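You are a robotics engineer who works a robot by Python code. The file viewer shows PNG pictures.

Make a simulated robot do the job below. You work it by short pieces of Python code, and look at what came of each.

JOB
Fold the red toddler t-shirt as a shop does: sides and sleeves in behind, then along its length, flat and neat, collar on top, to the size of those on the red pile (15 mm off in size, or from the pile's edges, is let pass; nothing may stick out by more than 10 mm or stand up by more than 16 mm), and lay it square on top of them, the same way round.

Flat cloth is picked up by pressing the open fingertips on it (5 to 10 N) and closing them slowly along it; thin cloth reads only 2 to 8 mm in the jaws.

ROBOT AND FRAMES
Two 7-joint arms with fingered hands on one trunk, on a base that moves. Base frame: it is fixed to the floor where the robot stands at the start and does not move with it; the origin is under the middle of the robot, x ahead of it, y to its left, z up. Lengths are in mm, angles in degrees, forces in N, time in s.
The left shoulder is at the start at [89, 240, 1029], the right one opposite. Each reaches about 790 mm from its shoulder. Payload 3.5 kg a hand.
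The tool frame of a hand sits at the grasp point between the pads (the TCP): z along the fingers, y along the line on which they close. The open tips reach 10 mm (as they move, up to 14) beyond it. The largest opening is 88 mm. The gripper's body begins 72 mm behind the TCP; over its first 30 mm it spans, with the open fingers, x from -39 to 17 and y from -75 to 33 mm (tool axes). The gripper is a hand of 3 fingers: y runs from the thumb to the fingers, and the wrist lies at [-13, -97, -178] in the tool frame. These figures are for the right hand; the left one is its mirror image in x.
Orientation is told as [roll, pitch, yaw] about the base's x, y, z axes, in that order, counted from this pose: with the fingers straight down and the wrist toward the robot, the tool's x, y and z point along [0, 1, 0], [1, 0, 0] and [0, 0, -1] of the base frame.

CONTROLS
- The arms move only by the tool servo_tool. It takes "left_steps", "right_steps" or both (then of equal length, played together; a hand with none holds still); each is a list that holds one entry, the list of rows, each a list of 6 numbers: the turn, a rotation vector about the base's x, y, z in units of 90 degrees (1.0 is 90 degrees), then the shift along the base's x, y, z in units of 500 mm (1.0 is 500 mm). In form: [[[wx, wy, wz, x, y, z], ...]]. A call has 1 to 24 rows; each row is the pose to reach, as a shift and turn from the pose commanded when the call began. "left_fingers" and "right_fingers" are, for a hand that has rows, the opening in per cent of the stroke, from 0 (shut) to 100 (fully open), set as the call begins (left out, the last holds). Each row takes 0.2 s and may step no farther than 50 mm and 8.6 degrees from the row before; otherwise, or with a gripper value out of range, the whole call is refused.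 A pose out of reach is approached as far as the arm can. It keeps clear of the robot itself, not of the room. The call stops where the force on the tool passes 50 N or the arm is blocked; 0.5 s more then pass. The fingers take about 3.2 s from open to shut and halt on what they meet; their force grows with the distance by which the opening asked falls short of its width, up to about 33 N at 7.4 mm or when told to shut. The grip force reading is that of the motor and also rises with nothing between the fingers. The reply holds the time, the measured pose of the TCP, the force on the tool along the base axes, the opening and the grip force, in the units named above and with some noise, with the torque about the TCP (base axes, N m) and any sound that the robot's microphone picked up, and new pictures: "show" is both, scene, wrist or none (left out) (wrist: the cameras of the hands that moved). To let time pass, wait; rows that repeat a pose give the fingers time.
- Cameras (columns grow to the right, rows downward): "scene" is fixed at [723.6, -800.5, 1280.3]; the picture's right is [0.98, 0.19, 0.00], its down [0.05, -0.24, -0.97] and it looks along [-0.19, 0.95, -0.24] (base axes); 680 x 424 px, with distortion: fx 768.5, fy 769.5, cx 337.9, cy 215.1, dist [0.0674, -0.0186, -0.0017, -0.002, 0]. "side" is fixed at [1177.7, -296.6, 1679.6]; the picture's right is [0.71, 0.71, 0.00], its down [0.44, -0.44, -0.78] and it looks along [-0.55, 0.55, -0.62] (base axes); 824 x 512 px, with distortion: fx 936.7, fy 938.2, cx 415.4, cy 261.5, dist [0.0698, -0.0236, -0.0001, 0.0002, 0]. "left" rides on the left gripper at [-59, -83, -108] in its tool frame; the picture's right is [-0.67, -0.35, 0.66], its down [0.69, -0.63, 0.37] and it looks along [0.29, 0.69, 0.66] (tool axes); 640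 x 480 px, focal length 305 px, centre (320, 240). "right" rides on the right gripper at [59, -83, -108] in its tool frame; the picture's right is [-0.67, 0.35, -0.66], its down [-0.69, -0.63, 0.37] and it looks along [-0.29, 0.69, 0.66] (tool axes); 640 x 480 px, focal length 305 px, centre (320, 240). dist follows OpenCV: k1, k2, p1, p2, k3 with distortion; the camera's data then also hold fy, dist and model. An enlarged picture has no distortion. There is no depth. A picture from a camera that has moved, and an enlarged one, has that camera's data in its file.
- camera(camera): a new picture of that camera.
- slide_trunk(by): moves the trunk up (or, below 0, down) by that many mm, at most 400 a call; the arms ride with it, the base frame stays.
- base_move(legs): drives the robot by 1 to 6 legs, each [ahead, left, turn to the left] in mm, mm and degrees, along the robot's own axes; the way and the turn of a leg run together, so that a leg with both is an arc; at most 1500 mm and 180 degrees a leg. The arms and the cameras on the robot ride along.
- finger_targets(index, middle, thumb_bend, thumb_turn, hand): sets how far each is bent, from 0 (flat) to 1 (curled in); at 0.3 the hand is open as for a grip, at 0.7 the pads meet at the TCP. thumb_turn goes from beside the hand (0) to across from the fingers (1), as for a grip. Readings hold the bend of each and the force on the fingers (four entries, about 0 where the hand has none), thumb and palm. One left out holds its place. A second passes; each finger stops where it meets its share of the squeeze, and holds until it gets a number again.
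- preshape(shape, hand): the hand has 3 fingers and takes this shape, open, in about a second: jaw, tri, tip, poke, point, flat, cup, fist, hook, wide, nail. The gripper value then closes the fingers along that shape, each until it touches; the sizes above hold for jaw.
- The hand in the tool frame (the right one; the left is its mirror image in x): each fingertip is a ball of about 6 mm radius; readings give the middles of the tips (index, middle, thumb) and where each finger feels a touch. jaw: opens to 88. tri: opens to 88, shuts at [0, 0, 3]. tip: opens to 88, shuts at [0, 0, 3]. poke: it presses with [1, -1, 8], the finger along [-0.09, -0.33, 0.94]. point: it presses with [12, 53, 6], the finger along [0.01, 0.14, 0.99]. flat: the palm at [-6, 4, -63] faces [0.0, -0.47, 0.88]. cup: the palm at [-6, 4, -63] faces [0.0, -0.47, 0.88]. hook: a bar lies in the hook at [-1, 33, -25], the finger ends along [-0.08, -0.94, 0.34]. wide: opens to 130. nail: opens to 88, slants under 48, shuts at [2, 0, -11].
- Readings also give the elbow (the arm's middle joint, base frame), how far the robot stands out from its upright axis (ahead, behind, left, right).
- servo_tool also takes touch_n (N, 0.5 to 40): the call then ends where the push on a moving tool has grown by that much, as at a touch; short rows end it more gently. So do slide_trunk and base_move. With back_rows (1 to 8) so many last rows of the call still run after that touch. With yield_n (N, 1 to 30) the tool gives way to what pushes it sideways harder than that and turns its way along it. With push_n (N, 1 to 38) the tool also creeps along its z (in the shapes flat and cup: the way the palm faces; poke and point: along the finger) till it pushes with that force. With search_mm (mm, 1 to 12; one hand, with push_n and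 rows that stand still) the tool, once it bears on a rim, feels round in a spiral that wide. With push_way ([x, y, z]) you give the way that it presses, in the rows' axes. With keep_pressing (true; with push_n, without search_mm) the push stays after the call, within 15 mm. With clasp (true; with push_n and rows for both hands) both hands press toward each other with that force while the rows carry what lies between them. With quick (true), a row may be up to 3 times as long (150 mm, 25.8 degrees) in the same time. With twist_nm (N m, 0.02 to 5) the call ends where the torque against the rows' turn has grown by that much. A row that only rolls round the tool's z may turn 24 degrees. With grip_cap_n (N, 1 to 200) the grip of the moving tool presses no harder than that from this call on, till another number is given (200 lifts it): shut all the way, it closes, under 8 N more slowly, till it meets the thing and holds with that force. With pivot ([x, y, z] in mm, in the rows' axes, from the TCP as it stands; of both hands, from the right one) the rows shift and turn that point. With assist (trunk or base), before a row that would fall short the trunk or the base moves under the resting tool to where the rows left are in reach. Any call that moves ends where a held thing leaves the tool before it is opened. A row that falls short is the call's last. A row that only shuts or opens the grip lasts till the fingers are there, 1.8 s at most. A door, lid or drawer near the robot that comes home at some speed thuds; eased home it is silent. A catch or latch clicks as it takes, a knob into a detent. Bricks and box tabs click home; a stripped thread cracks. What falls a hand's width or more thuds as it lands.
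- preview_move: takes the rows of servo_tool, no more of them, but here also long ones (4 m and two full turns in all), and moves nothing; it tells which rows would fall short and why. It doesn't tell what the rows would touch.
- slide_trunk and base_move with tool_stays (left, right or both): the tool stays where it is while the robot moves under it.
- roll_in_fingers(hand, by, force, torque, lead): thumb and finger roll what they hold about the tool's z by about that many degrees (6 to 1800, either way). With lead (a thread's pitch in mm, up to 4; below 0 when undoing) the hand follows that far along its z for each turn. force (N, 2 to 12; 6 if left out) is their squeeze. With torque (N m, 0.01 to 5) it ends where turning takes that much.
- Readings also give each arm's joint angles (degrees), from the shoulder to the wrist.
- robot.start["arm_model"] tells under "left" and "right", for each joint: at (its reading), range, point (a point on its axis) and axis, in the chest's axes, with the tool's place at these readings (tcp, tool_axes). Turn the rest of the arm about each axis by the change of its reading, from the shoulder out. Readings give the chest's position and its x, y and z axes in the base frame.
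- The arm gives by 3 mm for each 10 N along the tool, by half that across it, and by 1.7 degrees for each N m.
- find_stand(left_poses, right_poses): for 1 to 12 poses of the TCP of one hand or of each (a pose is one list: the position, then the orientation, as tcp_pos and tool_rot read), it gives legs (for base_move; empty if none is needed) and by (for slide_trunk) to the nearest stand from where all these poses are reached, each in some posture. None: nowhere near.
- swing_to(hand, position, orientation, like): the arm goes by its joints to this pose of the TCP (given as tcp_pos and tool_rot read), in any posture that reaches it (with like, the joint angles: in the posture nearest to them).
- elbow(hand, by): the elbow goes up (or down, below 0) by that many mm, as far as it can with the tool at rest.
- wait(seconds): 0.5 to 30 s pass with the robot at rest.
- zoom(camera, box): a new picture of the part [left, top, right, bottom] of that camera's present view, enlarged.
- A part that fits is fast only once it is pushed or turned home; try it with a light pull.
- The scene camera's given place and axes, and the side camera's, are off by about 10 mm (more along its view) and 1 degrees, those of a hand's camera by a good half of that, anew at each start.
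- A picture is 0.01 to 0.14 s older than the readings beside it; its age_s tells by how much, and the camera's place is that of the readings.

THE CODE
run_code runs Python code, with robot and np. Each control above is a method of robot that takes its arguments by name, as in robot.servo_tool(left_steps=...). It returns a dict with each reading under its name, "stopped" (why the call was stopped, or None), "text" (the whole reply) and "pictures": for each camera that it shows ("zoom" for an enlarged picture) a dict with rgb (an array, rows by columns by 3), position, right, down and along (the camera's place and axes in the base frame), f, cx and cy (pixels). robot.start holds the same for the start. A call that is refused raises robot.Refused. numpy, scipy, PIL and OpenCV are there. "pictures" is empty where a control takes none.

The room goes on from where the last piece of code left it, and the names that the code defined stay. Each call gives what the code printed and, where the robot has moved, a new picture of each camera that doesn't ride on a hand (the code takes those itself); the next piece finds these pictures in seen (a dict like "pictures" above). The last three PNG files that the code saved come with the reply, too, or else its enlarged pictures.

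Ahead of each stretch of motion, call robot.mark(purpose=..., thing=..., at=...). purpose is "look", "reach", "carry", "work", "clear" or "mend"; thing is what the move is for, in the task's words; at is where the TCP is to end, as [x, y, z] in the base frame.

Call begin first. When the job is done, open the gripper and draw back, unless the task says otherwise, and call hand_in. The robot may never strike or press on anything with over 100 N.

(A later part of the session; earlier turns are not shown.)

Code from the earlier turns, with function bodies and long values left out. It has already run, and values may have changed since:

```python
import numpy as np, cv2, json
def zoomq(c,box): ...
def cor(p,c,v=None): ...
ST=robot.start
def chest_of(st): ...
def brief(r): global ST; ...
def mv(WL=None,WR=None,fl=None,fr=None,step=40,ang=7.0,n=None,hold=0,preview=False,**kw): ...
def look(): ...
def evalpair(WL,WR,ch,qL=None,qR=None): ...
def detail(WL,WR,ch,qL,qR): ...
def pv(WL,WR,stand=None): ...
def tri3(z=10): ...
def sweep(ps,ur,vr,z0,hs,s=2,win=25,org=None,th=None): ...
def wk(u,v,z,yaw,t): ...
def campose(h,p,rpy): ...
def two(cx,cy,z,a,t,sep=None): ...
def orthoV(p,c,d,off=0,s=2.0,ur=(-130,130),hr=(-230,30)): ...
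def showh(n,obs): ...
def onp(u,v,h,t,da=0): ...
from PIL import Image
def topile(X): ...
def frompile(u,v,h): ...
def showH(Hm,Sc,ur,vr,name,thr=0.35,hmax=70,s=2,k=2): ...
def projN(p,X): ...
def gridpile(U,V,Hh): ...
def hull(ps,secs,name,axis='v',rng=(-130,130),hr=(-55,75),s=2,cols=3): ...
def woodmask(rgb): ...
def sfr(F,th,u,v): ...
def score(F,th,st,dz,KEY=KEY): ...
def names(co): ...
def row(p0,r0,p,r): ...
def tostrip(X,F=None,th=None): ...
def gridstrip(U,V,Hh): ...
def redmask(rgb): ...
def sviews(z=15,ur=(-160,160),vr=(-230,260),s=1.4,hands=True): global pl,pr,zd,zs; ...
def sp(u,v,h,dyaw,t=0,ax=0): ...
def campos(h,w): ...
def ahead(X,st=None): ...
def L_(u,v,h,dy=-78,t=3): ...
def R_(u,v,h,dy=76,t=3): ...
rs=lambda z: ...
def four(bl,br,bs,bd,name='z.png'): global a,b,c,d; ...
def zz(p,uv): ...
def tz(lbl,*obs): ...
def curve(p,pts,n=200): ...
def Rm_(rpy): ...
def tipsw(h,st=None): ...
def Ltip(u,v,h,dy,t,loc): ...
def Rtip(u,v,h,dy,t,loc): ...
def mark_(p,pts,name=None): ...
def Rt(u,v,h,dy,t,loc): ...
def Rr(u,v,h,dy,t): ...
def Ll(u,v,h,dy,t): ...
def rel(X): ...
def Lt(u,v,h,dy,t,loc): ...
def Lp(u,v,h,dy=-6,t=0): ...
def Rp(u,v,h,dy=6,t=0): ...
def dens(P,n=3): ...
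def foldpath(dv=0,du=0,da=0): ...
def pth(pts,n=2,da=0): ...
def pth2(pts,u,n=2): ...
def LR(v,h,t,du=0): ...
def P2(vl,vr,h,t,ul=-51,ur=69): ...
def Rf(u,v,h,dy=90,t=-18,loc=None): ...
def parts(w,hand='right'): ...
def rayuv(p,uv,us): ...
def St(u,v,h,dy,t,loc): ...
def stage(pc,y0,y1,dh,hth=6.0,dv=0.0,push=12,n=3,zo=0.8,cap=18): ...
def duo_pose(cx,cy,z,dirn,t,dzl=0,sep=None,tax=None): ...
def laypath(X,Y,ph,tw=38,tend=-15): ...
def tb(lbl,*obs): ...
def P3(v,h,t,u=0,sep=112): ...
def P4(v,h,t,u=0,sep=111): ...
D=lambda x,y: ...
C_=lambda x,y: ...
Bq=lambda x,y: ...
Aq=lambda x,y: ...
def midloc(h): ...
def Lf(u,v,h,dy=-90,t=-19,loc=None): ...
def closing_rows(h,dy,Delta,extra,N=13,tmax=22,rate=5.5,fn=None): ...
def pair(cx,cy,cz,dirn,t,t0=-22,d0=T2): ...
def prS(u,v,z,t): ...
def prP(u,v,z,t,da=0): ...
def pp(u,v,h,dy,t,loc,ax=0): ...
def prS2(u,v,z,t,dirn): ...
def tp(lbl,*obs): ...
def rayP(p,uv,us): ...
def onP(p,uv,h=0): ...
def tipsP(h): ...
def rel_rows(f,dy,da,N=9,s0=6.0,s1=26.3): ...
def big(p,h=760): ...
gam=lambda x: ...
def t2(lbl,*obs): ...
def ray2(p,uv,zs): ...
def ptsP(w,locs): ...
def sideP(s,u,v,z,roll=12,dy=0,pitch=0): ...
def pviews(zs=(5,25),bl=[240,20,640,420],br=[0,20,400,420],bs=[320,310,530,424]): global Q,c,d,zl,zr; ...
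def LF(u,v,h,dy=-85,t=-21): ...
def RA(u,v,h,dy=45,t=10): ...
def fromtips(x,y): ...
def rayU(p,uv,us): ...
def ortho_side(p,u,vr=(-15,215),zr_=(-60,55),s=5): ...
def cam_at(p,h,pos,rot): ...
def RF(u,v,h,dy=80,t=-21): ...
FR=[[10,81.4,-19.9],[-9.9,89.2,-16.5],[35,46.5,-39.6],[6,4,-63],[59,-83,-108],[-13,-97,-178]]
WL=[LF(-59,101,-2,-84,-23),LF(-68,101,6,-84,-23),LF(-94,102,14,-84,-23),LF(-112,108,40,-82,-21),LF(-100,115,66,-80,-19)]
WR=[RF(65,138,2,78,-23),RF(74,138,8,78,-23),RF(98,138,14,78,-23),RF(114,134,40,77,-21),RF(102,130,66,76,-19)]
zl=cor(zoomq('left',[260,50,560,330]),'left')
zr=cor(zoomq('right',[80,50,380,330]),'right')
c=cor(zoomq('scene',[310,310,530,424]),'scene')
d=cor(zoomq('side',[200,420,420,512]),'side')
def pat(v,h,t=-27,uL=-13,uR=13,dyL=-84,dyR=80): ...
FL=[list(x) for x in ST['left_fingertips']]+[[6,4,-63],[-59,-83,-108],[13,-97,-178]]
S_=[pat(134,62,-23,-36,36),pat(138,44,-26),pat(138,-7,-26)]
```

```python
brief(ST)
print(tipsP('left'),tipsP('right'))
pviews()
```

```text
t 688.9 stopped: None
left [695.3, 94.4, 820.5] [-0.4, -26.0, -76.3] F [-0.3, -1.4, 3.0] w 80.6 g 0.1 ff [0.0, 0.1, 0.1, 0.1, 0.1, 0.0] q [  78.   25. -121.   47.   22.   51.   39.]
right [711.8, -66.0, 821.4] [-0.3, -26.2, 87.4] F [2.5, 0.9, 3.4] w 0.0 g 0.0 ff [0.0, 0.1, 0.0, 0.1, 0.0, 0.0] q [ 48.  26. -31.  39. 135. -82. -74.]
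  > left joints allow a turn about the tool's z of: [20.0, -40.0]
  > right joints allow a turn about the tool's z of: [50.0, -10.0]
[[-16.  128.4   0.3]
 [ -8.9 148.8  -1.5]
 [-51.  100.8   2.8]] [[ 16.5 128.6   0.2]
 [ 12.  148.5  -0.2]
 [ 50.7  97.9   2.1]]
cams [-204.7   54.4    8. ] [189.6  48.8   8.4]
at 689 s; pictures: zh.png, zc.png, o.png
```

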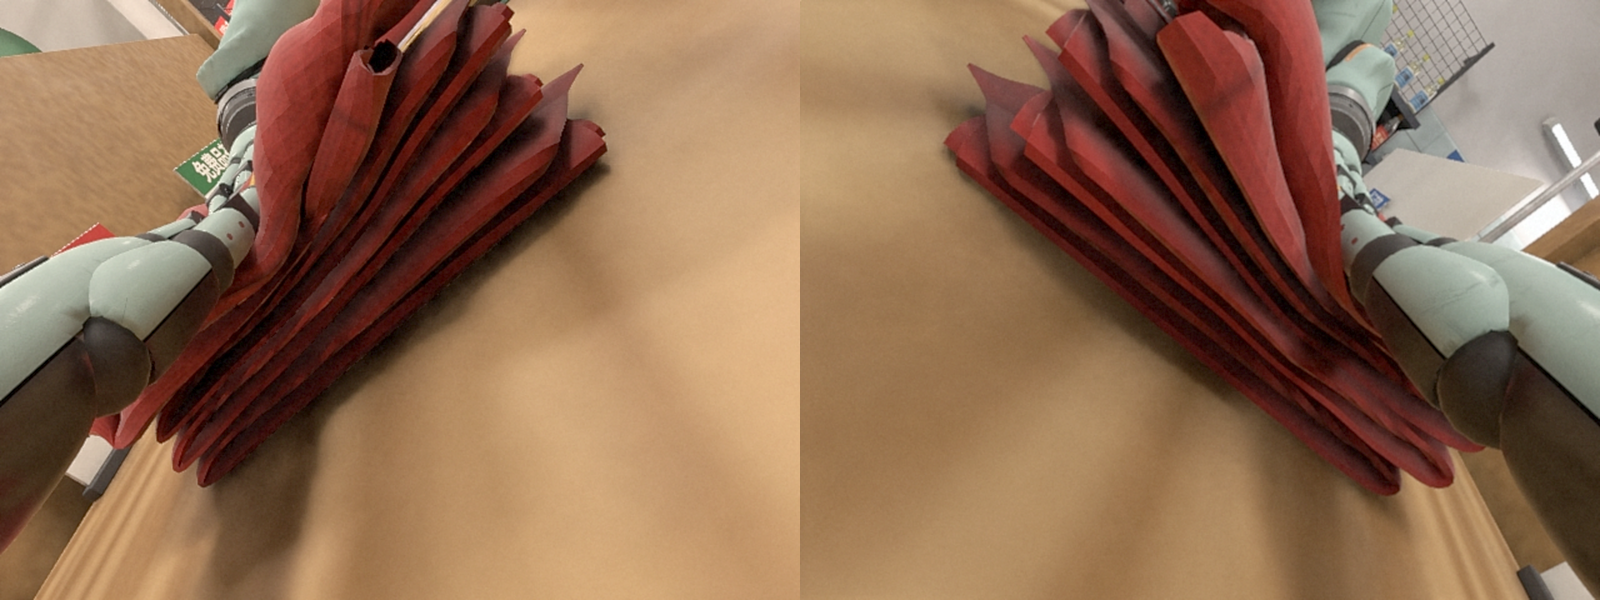

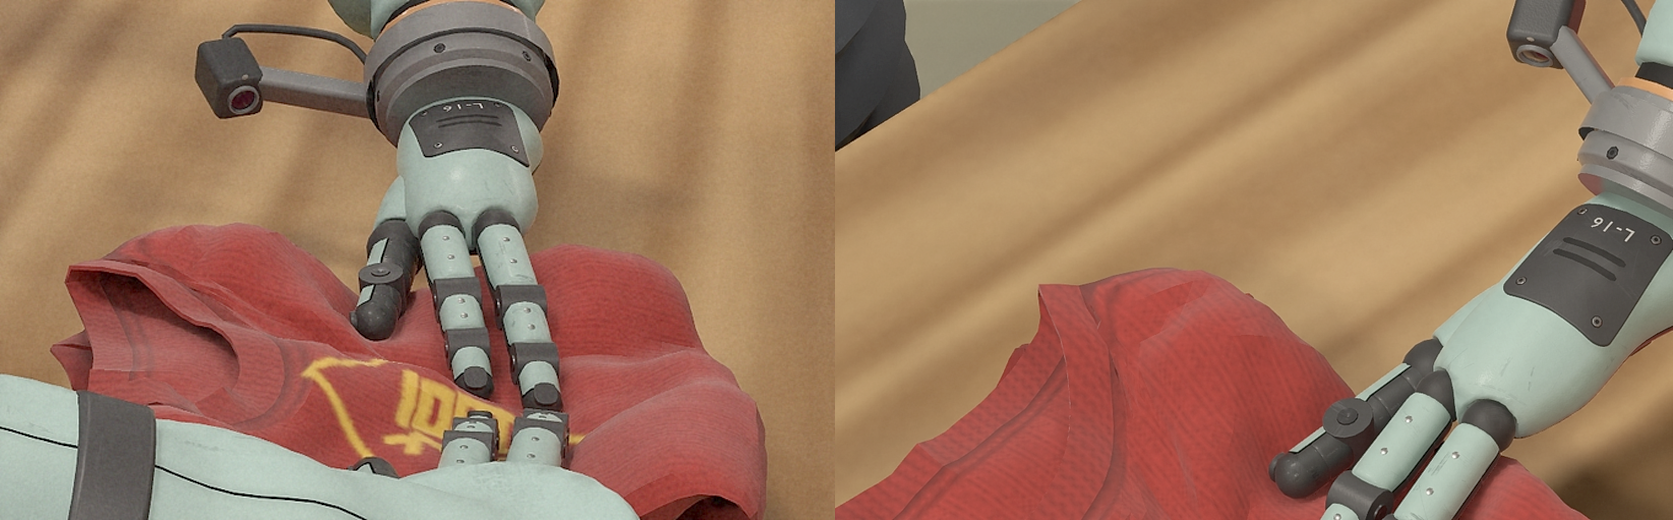

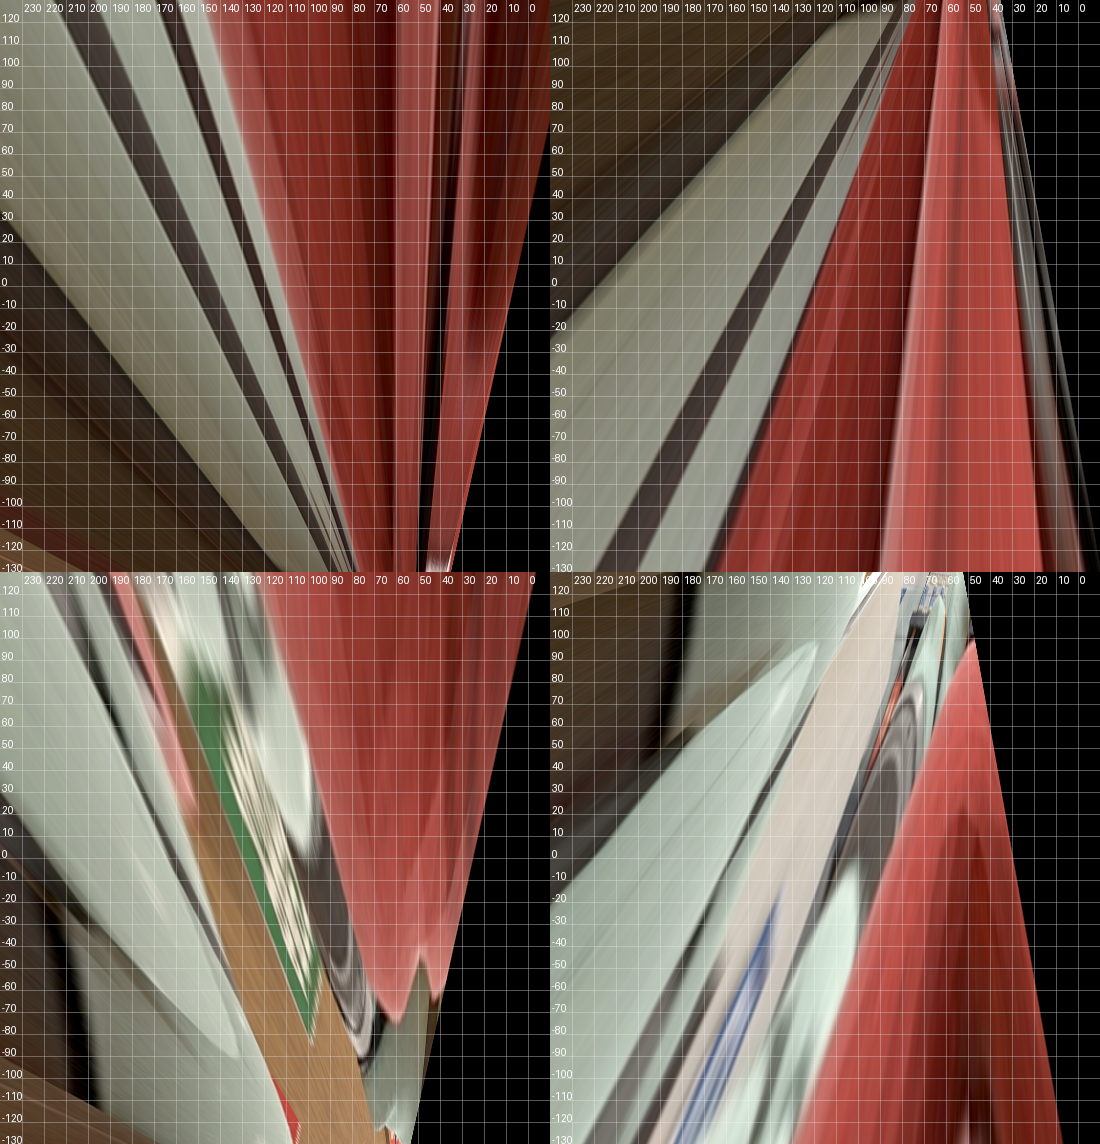

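```python
W=[pat(136,30,-26),pat(125,46,-26),pat(95,48,-26)]
WL=[w[0] for w in W];WR=[w[1] for w in W]
print(evalpair(WL,WR,chest_of(ST),ST['left_joint angles'],ST['right_joint angles']))
robot.mark(purpose='work',thing='red toddler t-shirt (pat it flat)',at=[round(x) for x in pat(90,0,-26)[1][:3]])
r=mv(WL,WR,step=20,ang=5)
print(tipsP('left'),tipsP('right'))
pviews()
Image.fromarray(np.vstack([ortho_side(zl,-85),ortho_side(zr,88)])).save('o.png')
```

```text
(0, 29, 107)
t 690.6 stopped: None
left [651.8, 88.9, 874.8] [0.2, -25.8, -76.5] F [-0.1, -1.1, -1.0] w 0.0 g 0.1 ff [0.1, 0.1, 0.0, 0.0, 0.1, 0.0] q [  85.   38. -117.   77.   31.   34.   34.]
right [669.2, -71.6, 874.9] [0.3, -25.9, 87.2] F [0.6, -0.1, 0.1] w 0.0 g 0.2 ff [0.0, 0.0, 0.0, 0.0, 0.0, 0.1] q [ 39.  39. -33.  71. 132. -74. -59.]
  > left joints allow a turn about the tool's z of: [260.0, -150.0]
  > right joints allow a turn about the tool's z of: [40.0, -180.0]
[[-15.7  85.6  54.9]
 [ -9.2 104.9  53.5]
 [-52.   56.1  54.9]] [[ 16.3  86.1  53.4]
 [ 10.3 105.7  54.5]
 [ 49.5  54.6  57.5]]
cams [-204.5    9.9   62.1] [189.4   6.4  63. ]
at 691 s; pictures: scene, side, zh.png, zc.png, o.png
```

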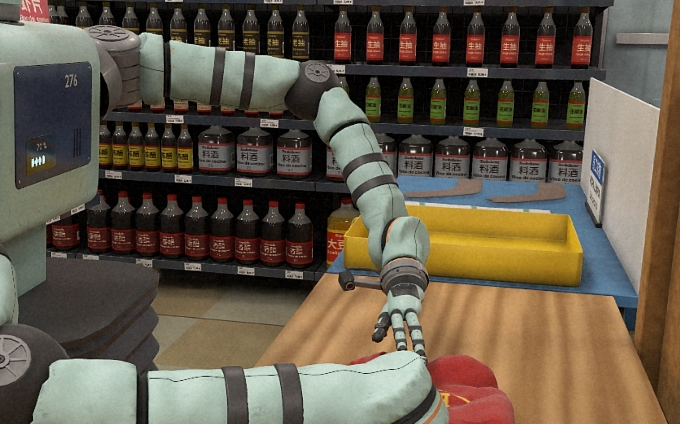

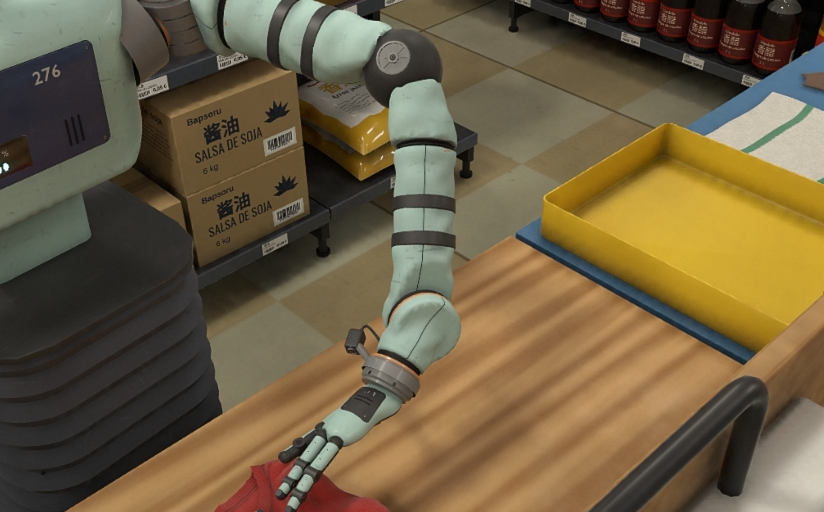

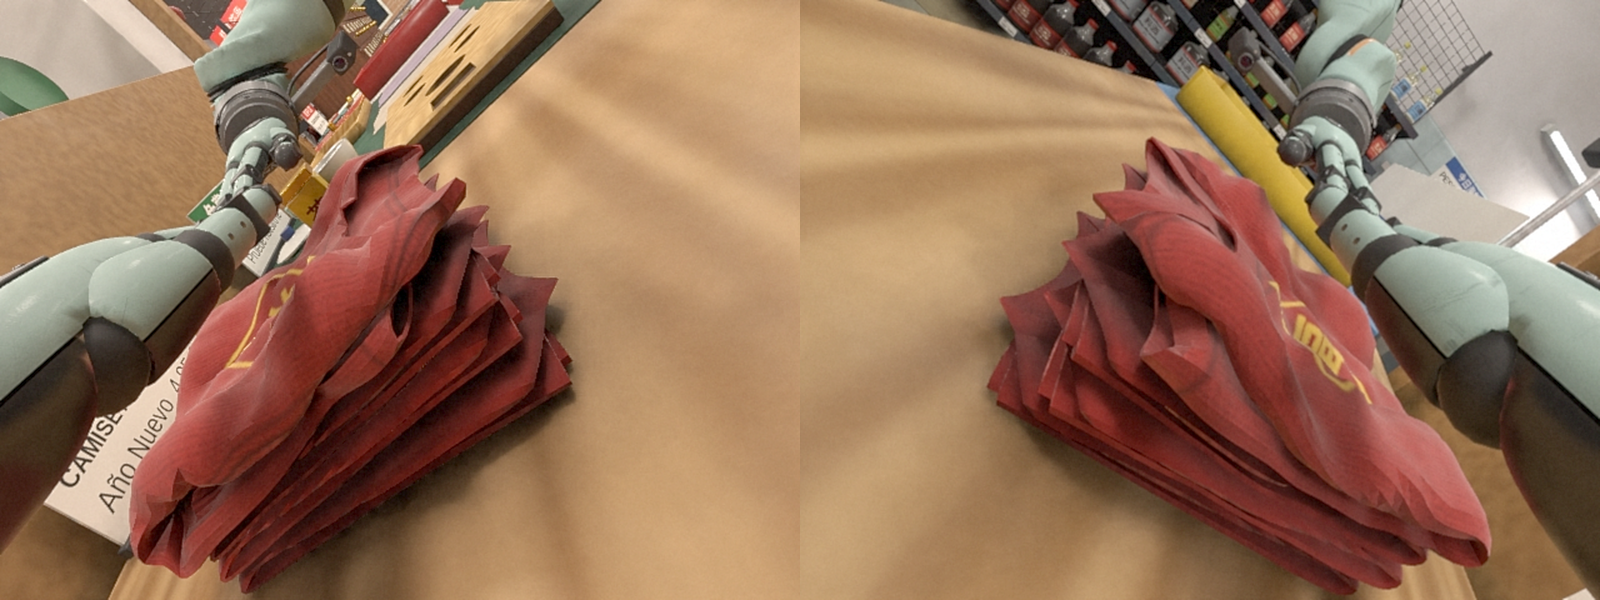

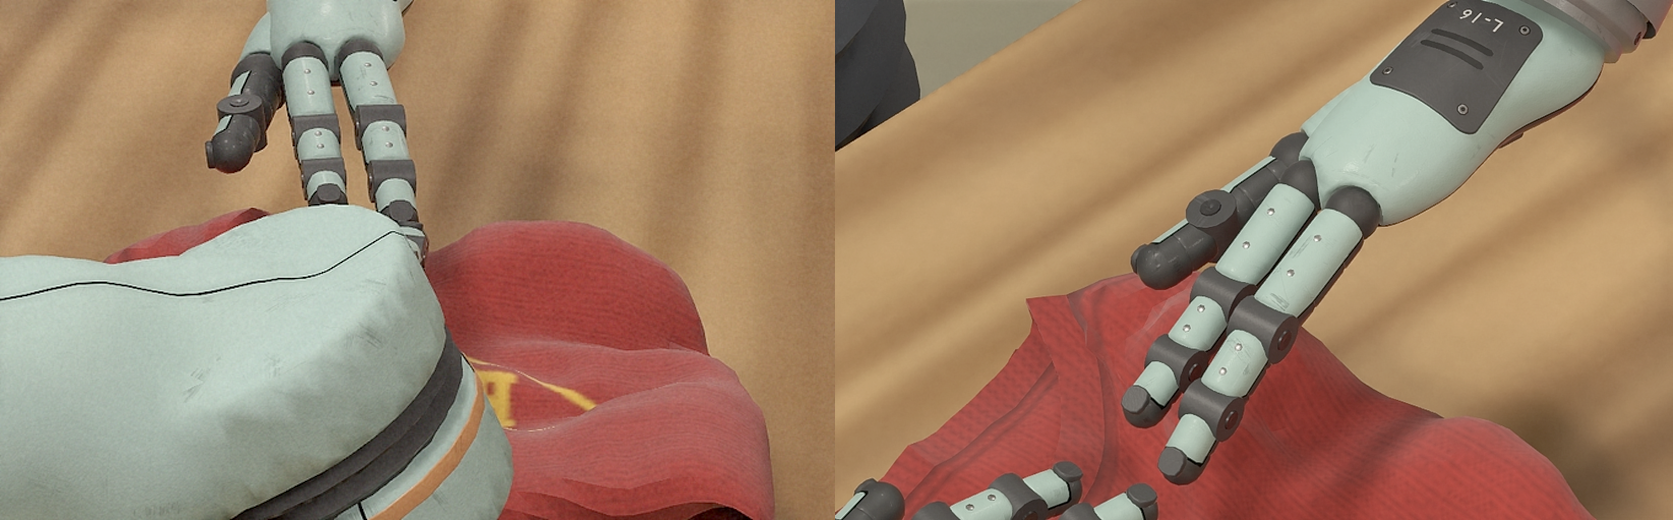

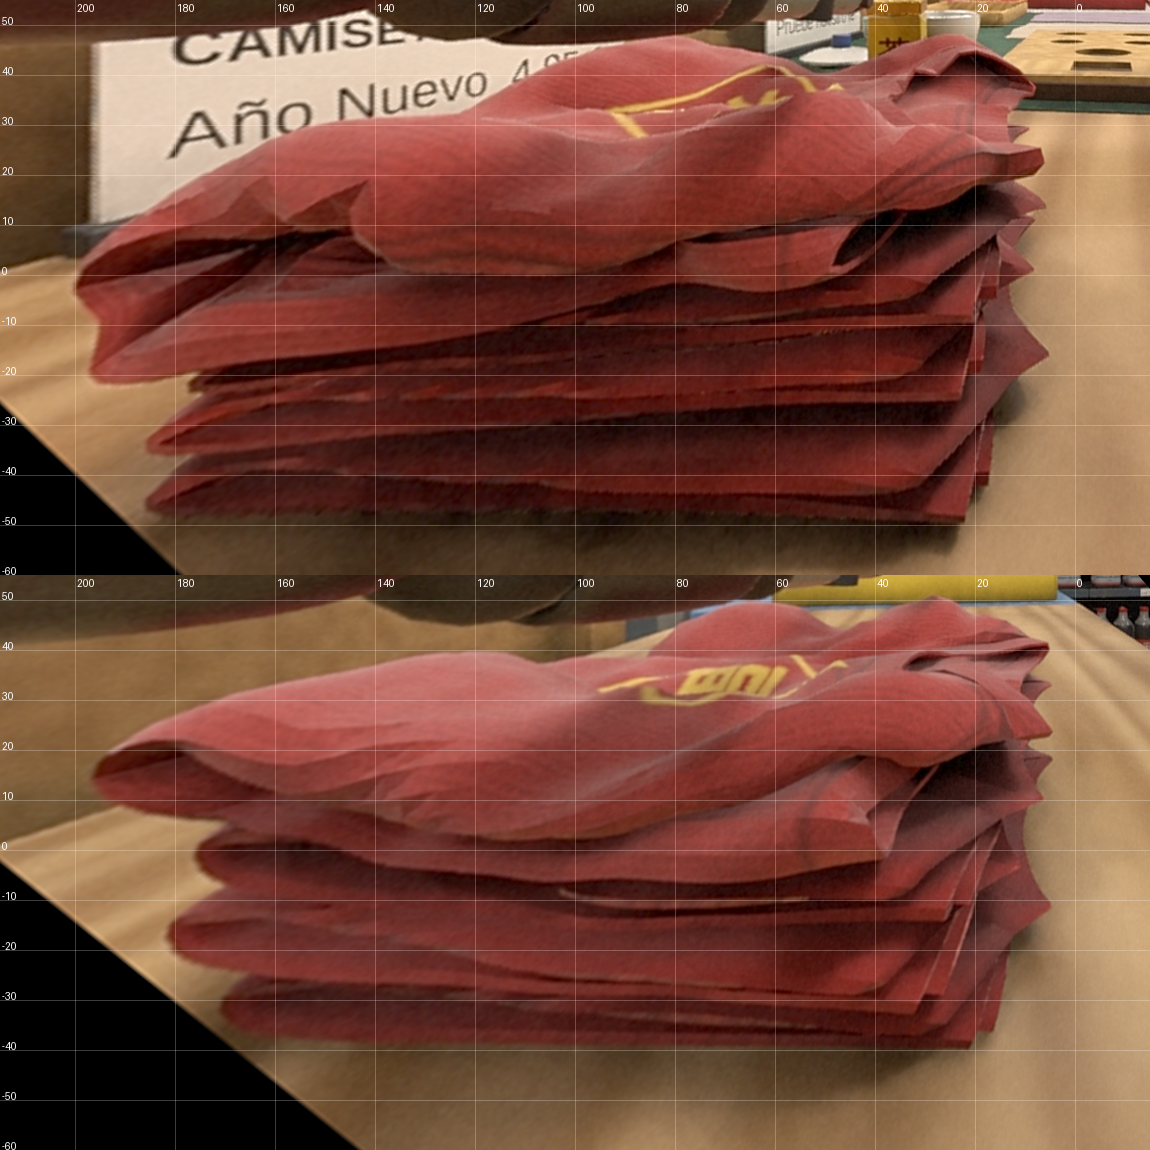

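```python
zl=cor(zoomq('left',[300,100,540,420]),'left'); zr=cor(zoomq('right',[80,100,360,420]),'right')
print(zl['rgb'].shape,zr['rgb'].shape)
Image.fromarray(gam(big(zl,1000))).save('a.png');Image.fromarray(gam(big(zr,1000))).save('b.png')
```

```text
(480, 640, 3) (480, 640, 3)
at 691 s; pictures: a.png, b.png
```

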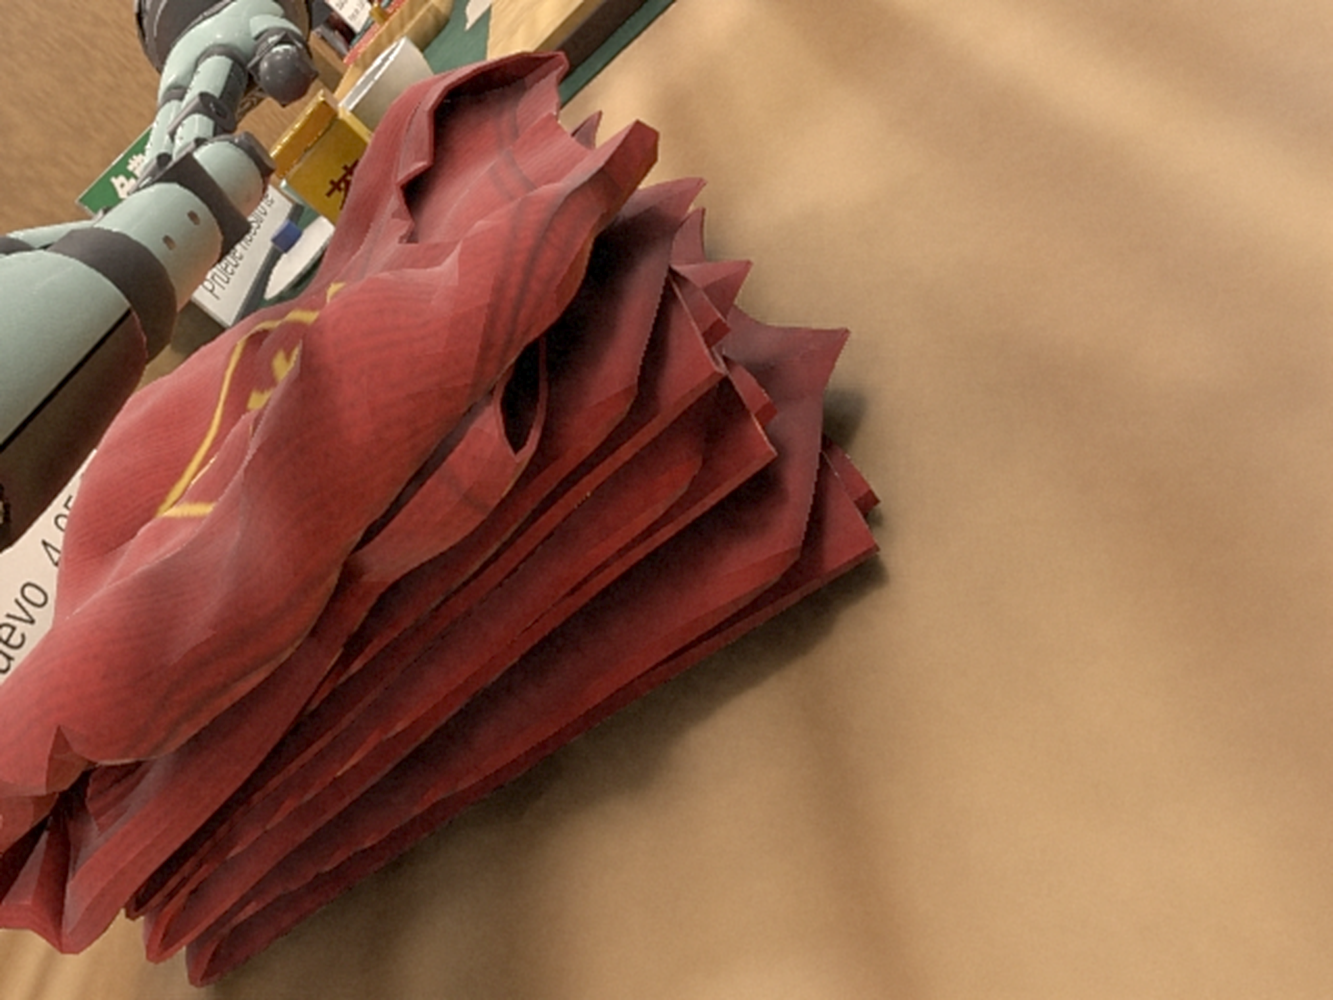

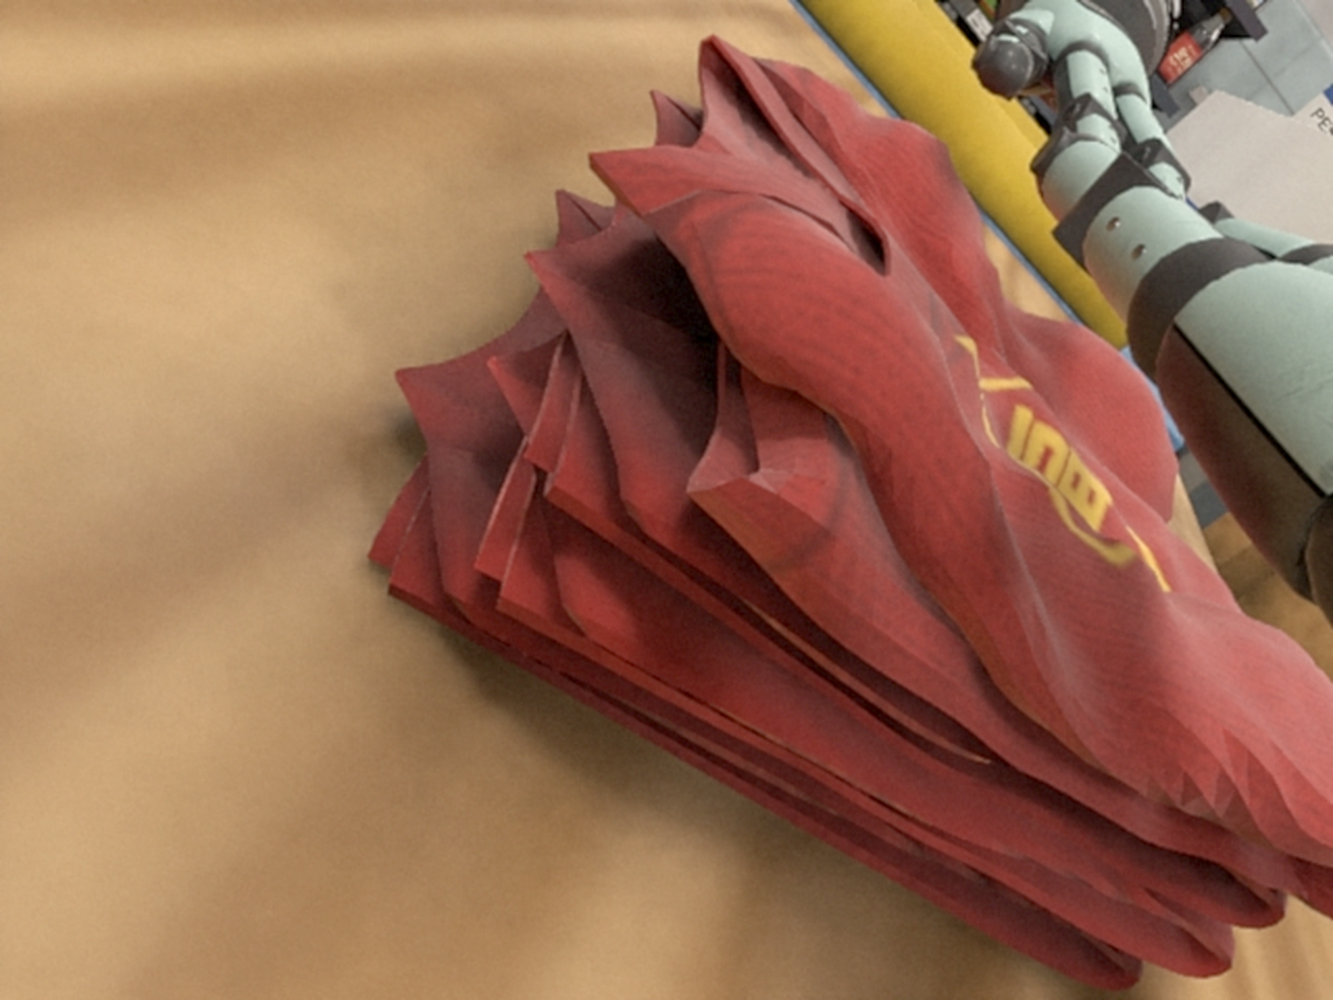

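```python
k_=480/1000
t2('R neck',(zl,(563,55)),(zr,(590,155)))
t2('L neck',(zl,(640,122)),(zr,(713,37)))
t2('print far',(zl,(162,515)),(zr,(1168,590)))
t2('print near',(zl,(335,287)),(zr,(965,340)))
t2('pile top R neck',(zl,(600,113)),(zr,(527,255)))
t2('pile top L neck',(zl,(705,180)),(zr,(652,92)))
t2('pile mid L neck',(zl,(750,262)),(zr,(558,190)))
t2('collar front',(zl,(402,242)),(zr,(886,272)))
for lbl,p,uv in [('L bottom hem corner',zl,(878,548)),('L bottom far',zl,(200,985)),('R bottom hem',zr,(390,592)),('R bottom far',zr,(1130,988))]:
    print(lbl,ray2(p,uv,[-46,-44,-42]))
# silhouettes: ray heights at several u
def sil(p,uv,us):
    o=np.array(p['position']); dv=np.array(p['along'])+np.array(p['right'])*((uv[0]*k_-p['cx'])/p['f'])+np.array(p['down'])*((uv[1]*k_-p['cy'])/p['f'])
    A=np.array(topile(o)); B=np.array(topile(o+dv*200))-A
    return [tuple(np.round(A+B*(u-A[0])/B[0]).astype(int).tolist()) for u in us]
print('right roll from left cam'); 
for uv in [(400,92),(330,240),(230,330),(140,390),(60,560),(55,625)]: print(uv,sil(zl,uv,[-60,0,40,60,80]))
print('from right cam')
for uv in [(780,62),(940,140),(1090,325),(1160,390),(1240,612),(1330,680)]: print(uv,sil(zr,uv,[60,0,-40,-60,-80]))
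```

```text
R neck [50.4  5.2  9.1] [1.0, 1.0]
L neck [-46.2   5.5  12.8] [0.5, 0.5]
print far [ 12.8 161.1   8.5] [0.7, 0.7]
print near [10.5 77.7 17.8] [0.1, 0.1]
pile top R neck [51.5  7.9 -8.6] [1.1, 1.1]
pile top L neck [-39.8   3.9  -4.6] [0.5, 0.5]
pile mid L neck [-23.2   5.4 -30.4] [2.4, 2.4]
collar front [ 5.1 57.5 15.1] [0.1, 0.1]
L bottom hem corner [(-88, 22, -46), (-91, 22, -44), (-93, 22, -42)]
L bottom far [(-86, 184, -46), (-88, 180, -44), (-90, 177, -42)]
R bottom hem [(82, 22, -46), (84, 22, -44), (86, 22, -42)]
R bottom far [(73, 196, -46), (76, 192, -44), (78, 189, -42)]
right roll from left cam
(400, 92) [(-60, 27, 45), (0, 34, 38), (40, 39, 34), (60, 41, 32), (80, 44, 29)]
(330, 240) [(-60, 50, 38), (0, 67, 28), (40, 78, 22), (60, 84, 18), (80, 89, 15)]
(230, 330) [(-60, 73, 40), (0, 99, 31), (40, 117, 25), (60, 125, 22), (80, 134, 19)]
(140, 390) [(-60, 92, 44), (0, 126, 37), (40, 149, 32), (60, 161, 29), (80, 172, 27)]
(60, 560) [(-60, 132, 34), (0, 183, 22), (40, 217, 14), (60, 234, 11), (80, 251, 7)]
(55, 625) [(-60, 146, 26), (0, 203, 10), (40, 241, 0), (60, 260, -5), (80, 279, -10)]
from right cam
(780, 62) [(60, 13, 39), (0, 16, 28), (-40, 18, 21), (-60, 19, 17), (-80, 20, 14)]
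(940, 140) [(60, 34, 47), (0, 47, 40), (-40, 55, 36), (-60, 60, 33), (-80, 64, 31)]
(1090, 325) [(60, 69, 45), (0, 98, 37), (-40, 118, 32), (-60, 128, 29), (-80, 137, 26)]
(1160, 390) [(60, 86, 47), (0, 123, 39), (-40, 147, 34), (-60, 159, 31), (-80, 172, 29)]
(1240, 612) [(60, 134, 30), (0, 193, 15), (-40, 233, 4), (-60, 253, -1), (-80, 272, -6)]
(1330, 680) [(60, 162, 33), (0, 235, 19), (-40, 283, 9), (-60, 307, 5), (-80, 331, 0)]
at 691 s; pictures: none, as the robot has not moved
```

```python
W=[pat(75,46,-26),pat(63,34,-26),pat(61,12,-26),pat(61,-2,-26),pat(61,-9,-26)]
WL=[w[0] for w in W];WR=[w[1] for w in W]
print(evalpair(WL,WR,chest_of(ST),ST['left_joint angles'],ST['right_joint angles']))
robot.mark(purpose='work',thing='red toddler t-shirt (pat the shoulders flat)',at=[round(x) for x in WR[-1][:3]])
r=mv(WL,WR,step=14,ang=5,hold=2)
print(tipsP('left'),tipsP('right'))
pviews()
Image.fromarray(np.vstack([ortho_side(zl,-86),ortho_side(zr,84)])).save('o.png')
```

```text
(0, 31, 107)
t 692.9 stopped: None
left [619.2, 84.5, 817.9] [0.1, -25.9, -76.4] F [-0.2, -0.8, 2.1] w 80.6 g 0.0 ff [0.1, 0.0, 0.0, 0.1, 0.1, 0.0] q [  76.   37. -113.   76.   31.   31.   28.]
right [634.8, -76.5, 818.6] [-0.2, -26.1, 87.9] F [2.6, -0.2, 1.2] w 0.0 g 0.1 ff [0.0, 0.0, 0.0, 0.1, 0.0, 0.1] q [ 32.  36. -32.  70. 130. -72. -66.]
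  > left joints allow a turn about the tool's z of: [250.0, -110.0]
  > right joints allow a turn about the tool's z of: [40.0, -180.0]
[[-15.8  51.3  -1.3]
 [ -9.   69.8  -3.7]
 [-50.8  22.2  -0.3]] [[16.7 50.4 -2.7]
 [11.  70.7 -2.9]
 [50.2 19.1  1. ]]
cams [-204.6  -23.     5.2] [190.7 -27.6   5.8]
at 694 s; pictures: scene, side, zh.png, zc.png, o.png
```

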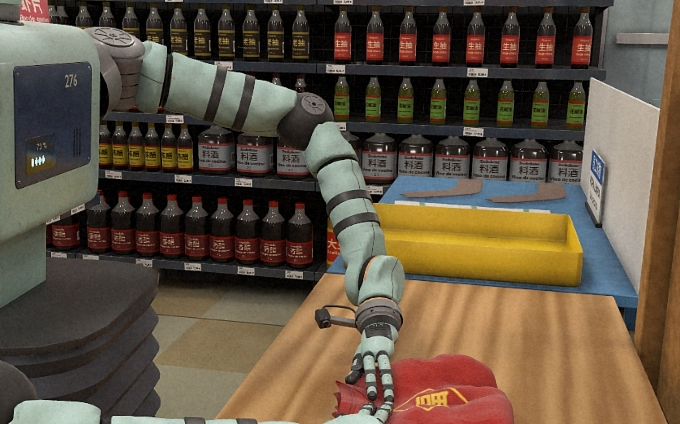

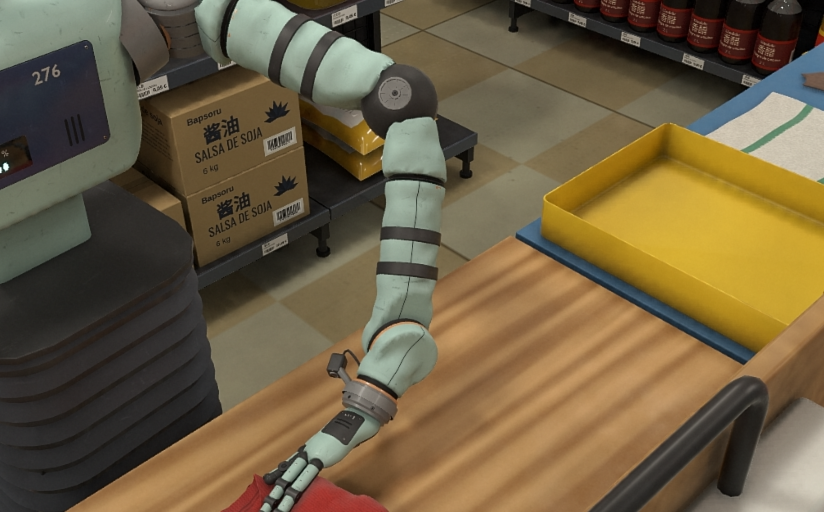

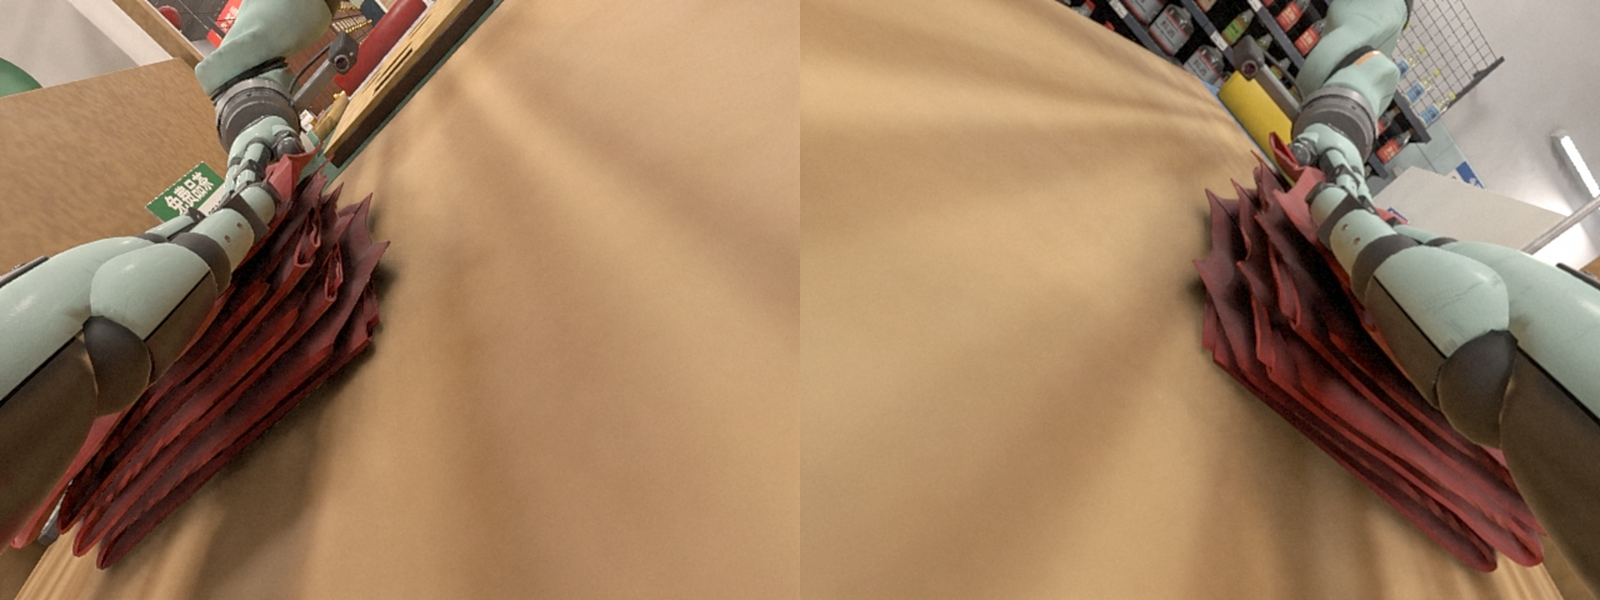

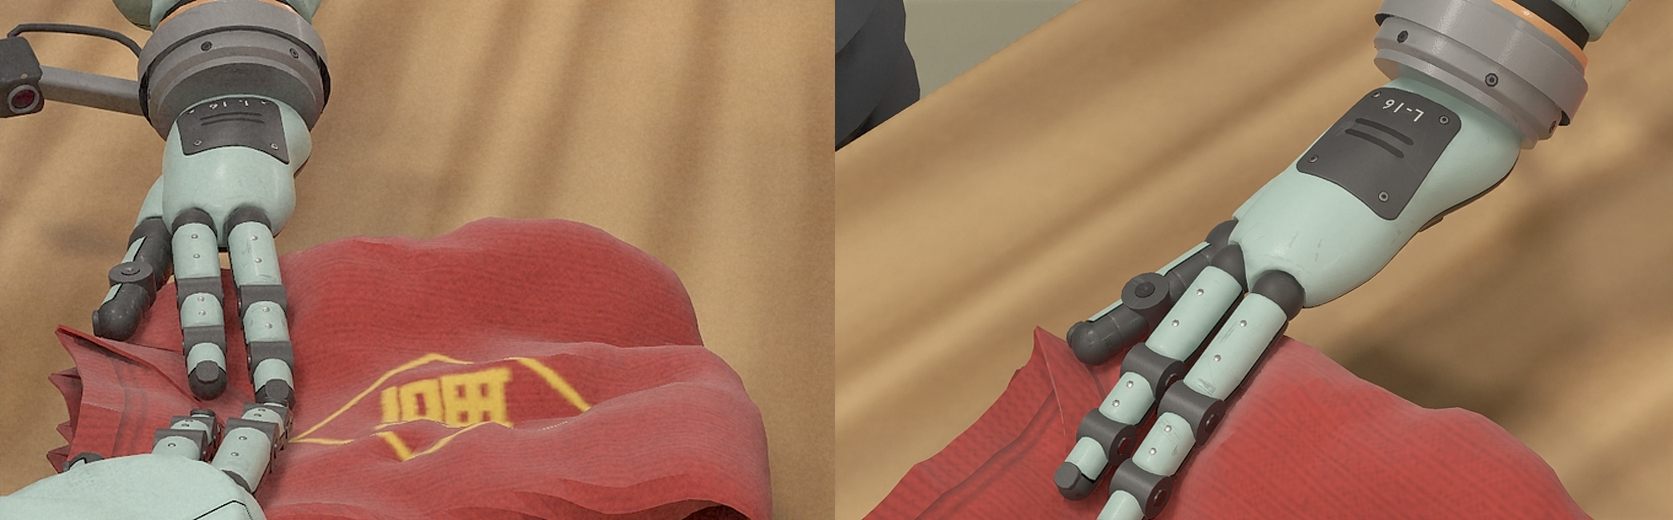

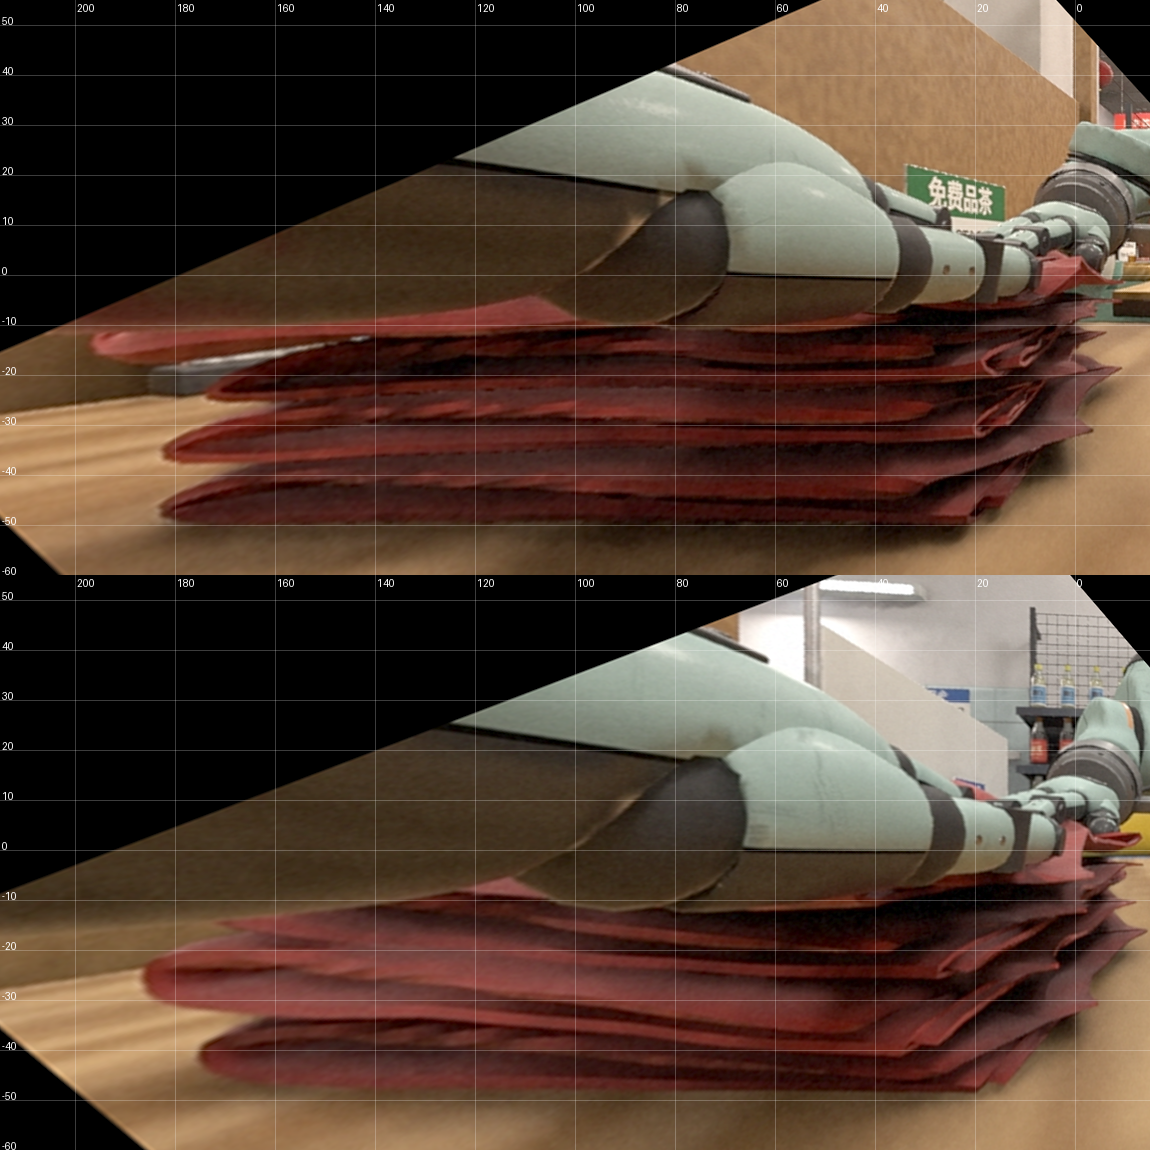

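```python
W=[pat(61,10,-26),pat(63,34,-26),pat(80,50,-26),pat(120,54,-26),pat(158,50,-26)]
WL=[w[0] for w in W];WR=[w[1] for w in W]
print(evalpair(WL,WR,chest_of(ST),ST['left_joint angles'],ST['right_joint angles']))
robot.mark(purpose='work',thing='red toddler t-shirt (pat the lower chest flat)',at=[round(x) for x in pat(158,-8,-26)[1][:3]])
r=mv(WL,WR,step=22,ang=5)
print(tipsP('left'),tipsP('right'))
pviews(bl=[260,60,640,400],br=[0,60,380,400])
Image.fromarray(np.vstack([ortho_side(zl,-86),ortho_side(zr,84)])).save('o.png')
```

```text
(0, 27, 107)
t 696.2 stopped: None
left [714.7, 97.3, 875.7] [-0.3, -26.2, -76.5] F [-0.4, -1.2, 0.6] w 0.0 g 0.0 ff [0.0, 0.1, 0.1, 0.0, 0.1, 0.0] q [  85.   28. -122.   52.   22.   52.   43.]
right [732.7, -63.6, 876.7] [-0.1, -26.2, 87.4] F [-1.4, 0.7, 0.1] w 0.0 g 0.0 ff [0.1, 0.0, 0.0, 0.0, 0.1, 0.1] q [ 52.  30. -32.  43. 137. -83. -66.]
  > left joints allow a turn about the tool's z of: [20.0, -40.0]
  > right joints allow a turn about the tool's z of: [50.0, -10.0]
[[-17.3 148.1  55. ]
 [-10.2 167.6  51. ]
 [-52.3 120.8  57.2]] [[ 16.8 149.7  55.5]
 [ 11.3 169.5  56.6]
 [ 50.1 118.2  59.2]]
cams [-205.6   74.4   62.6] [190.2  70.2  63.9]
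at 696 s; pictures: scene, side, zh.png, zc.png, o.png
```

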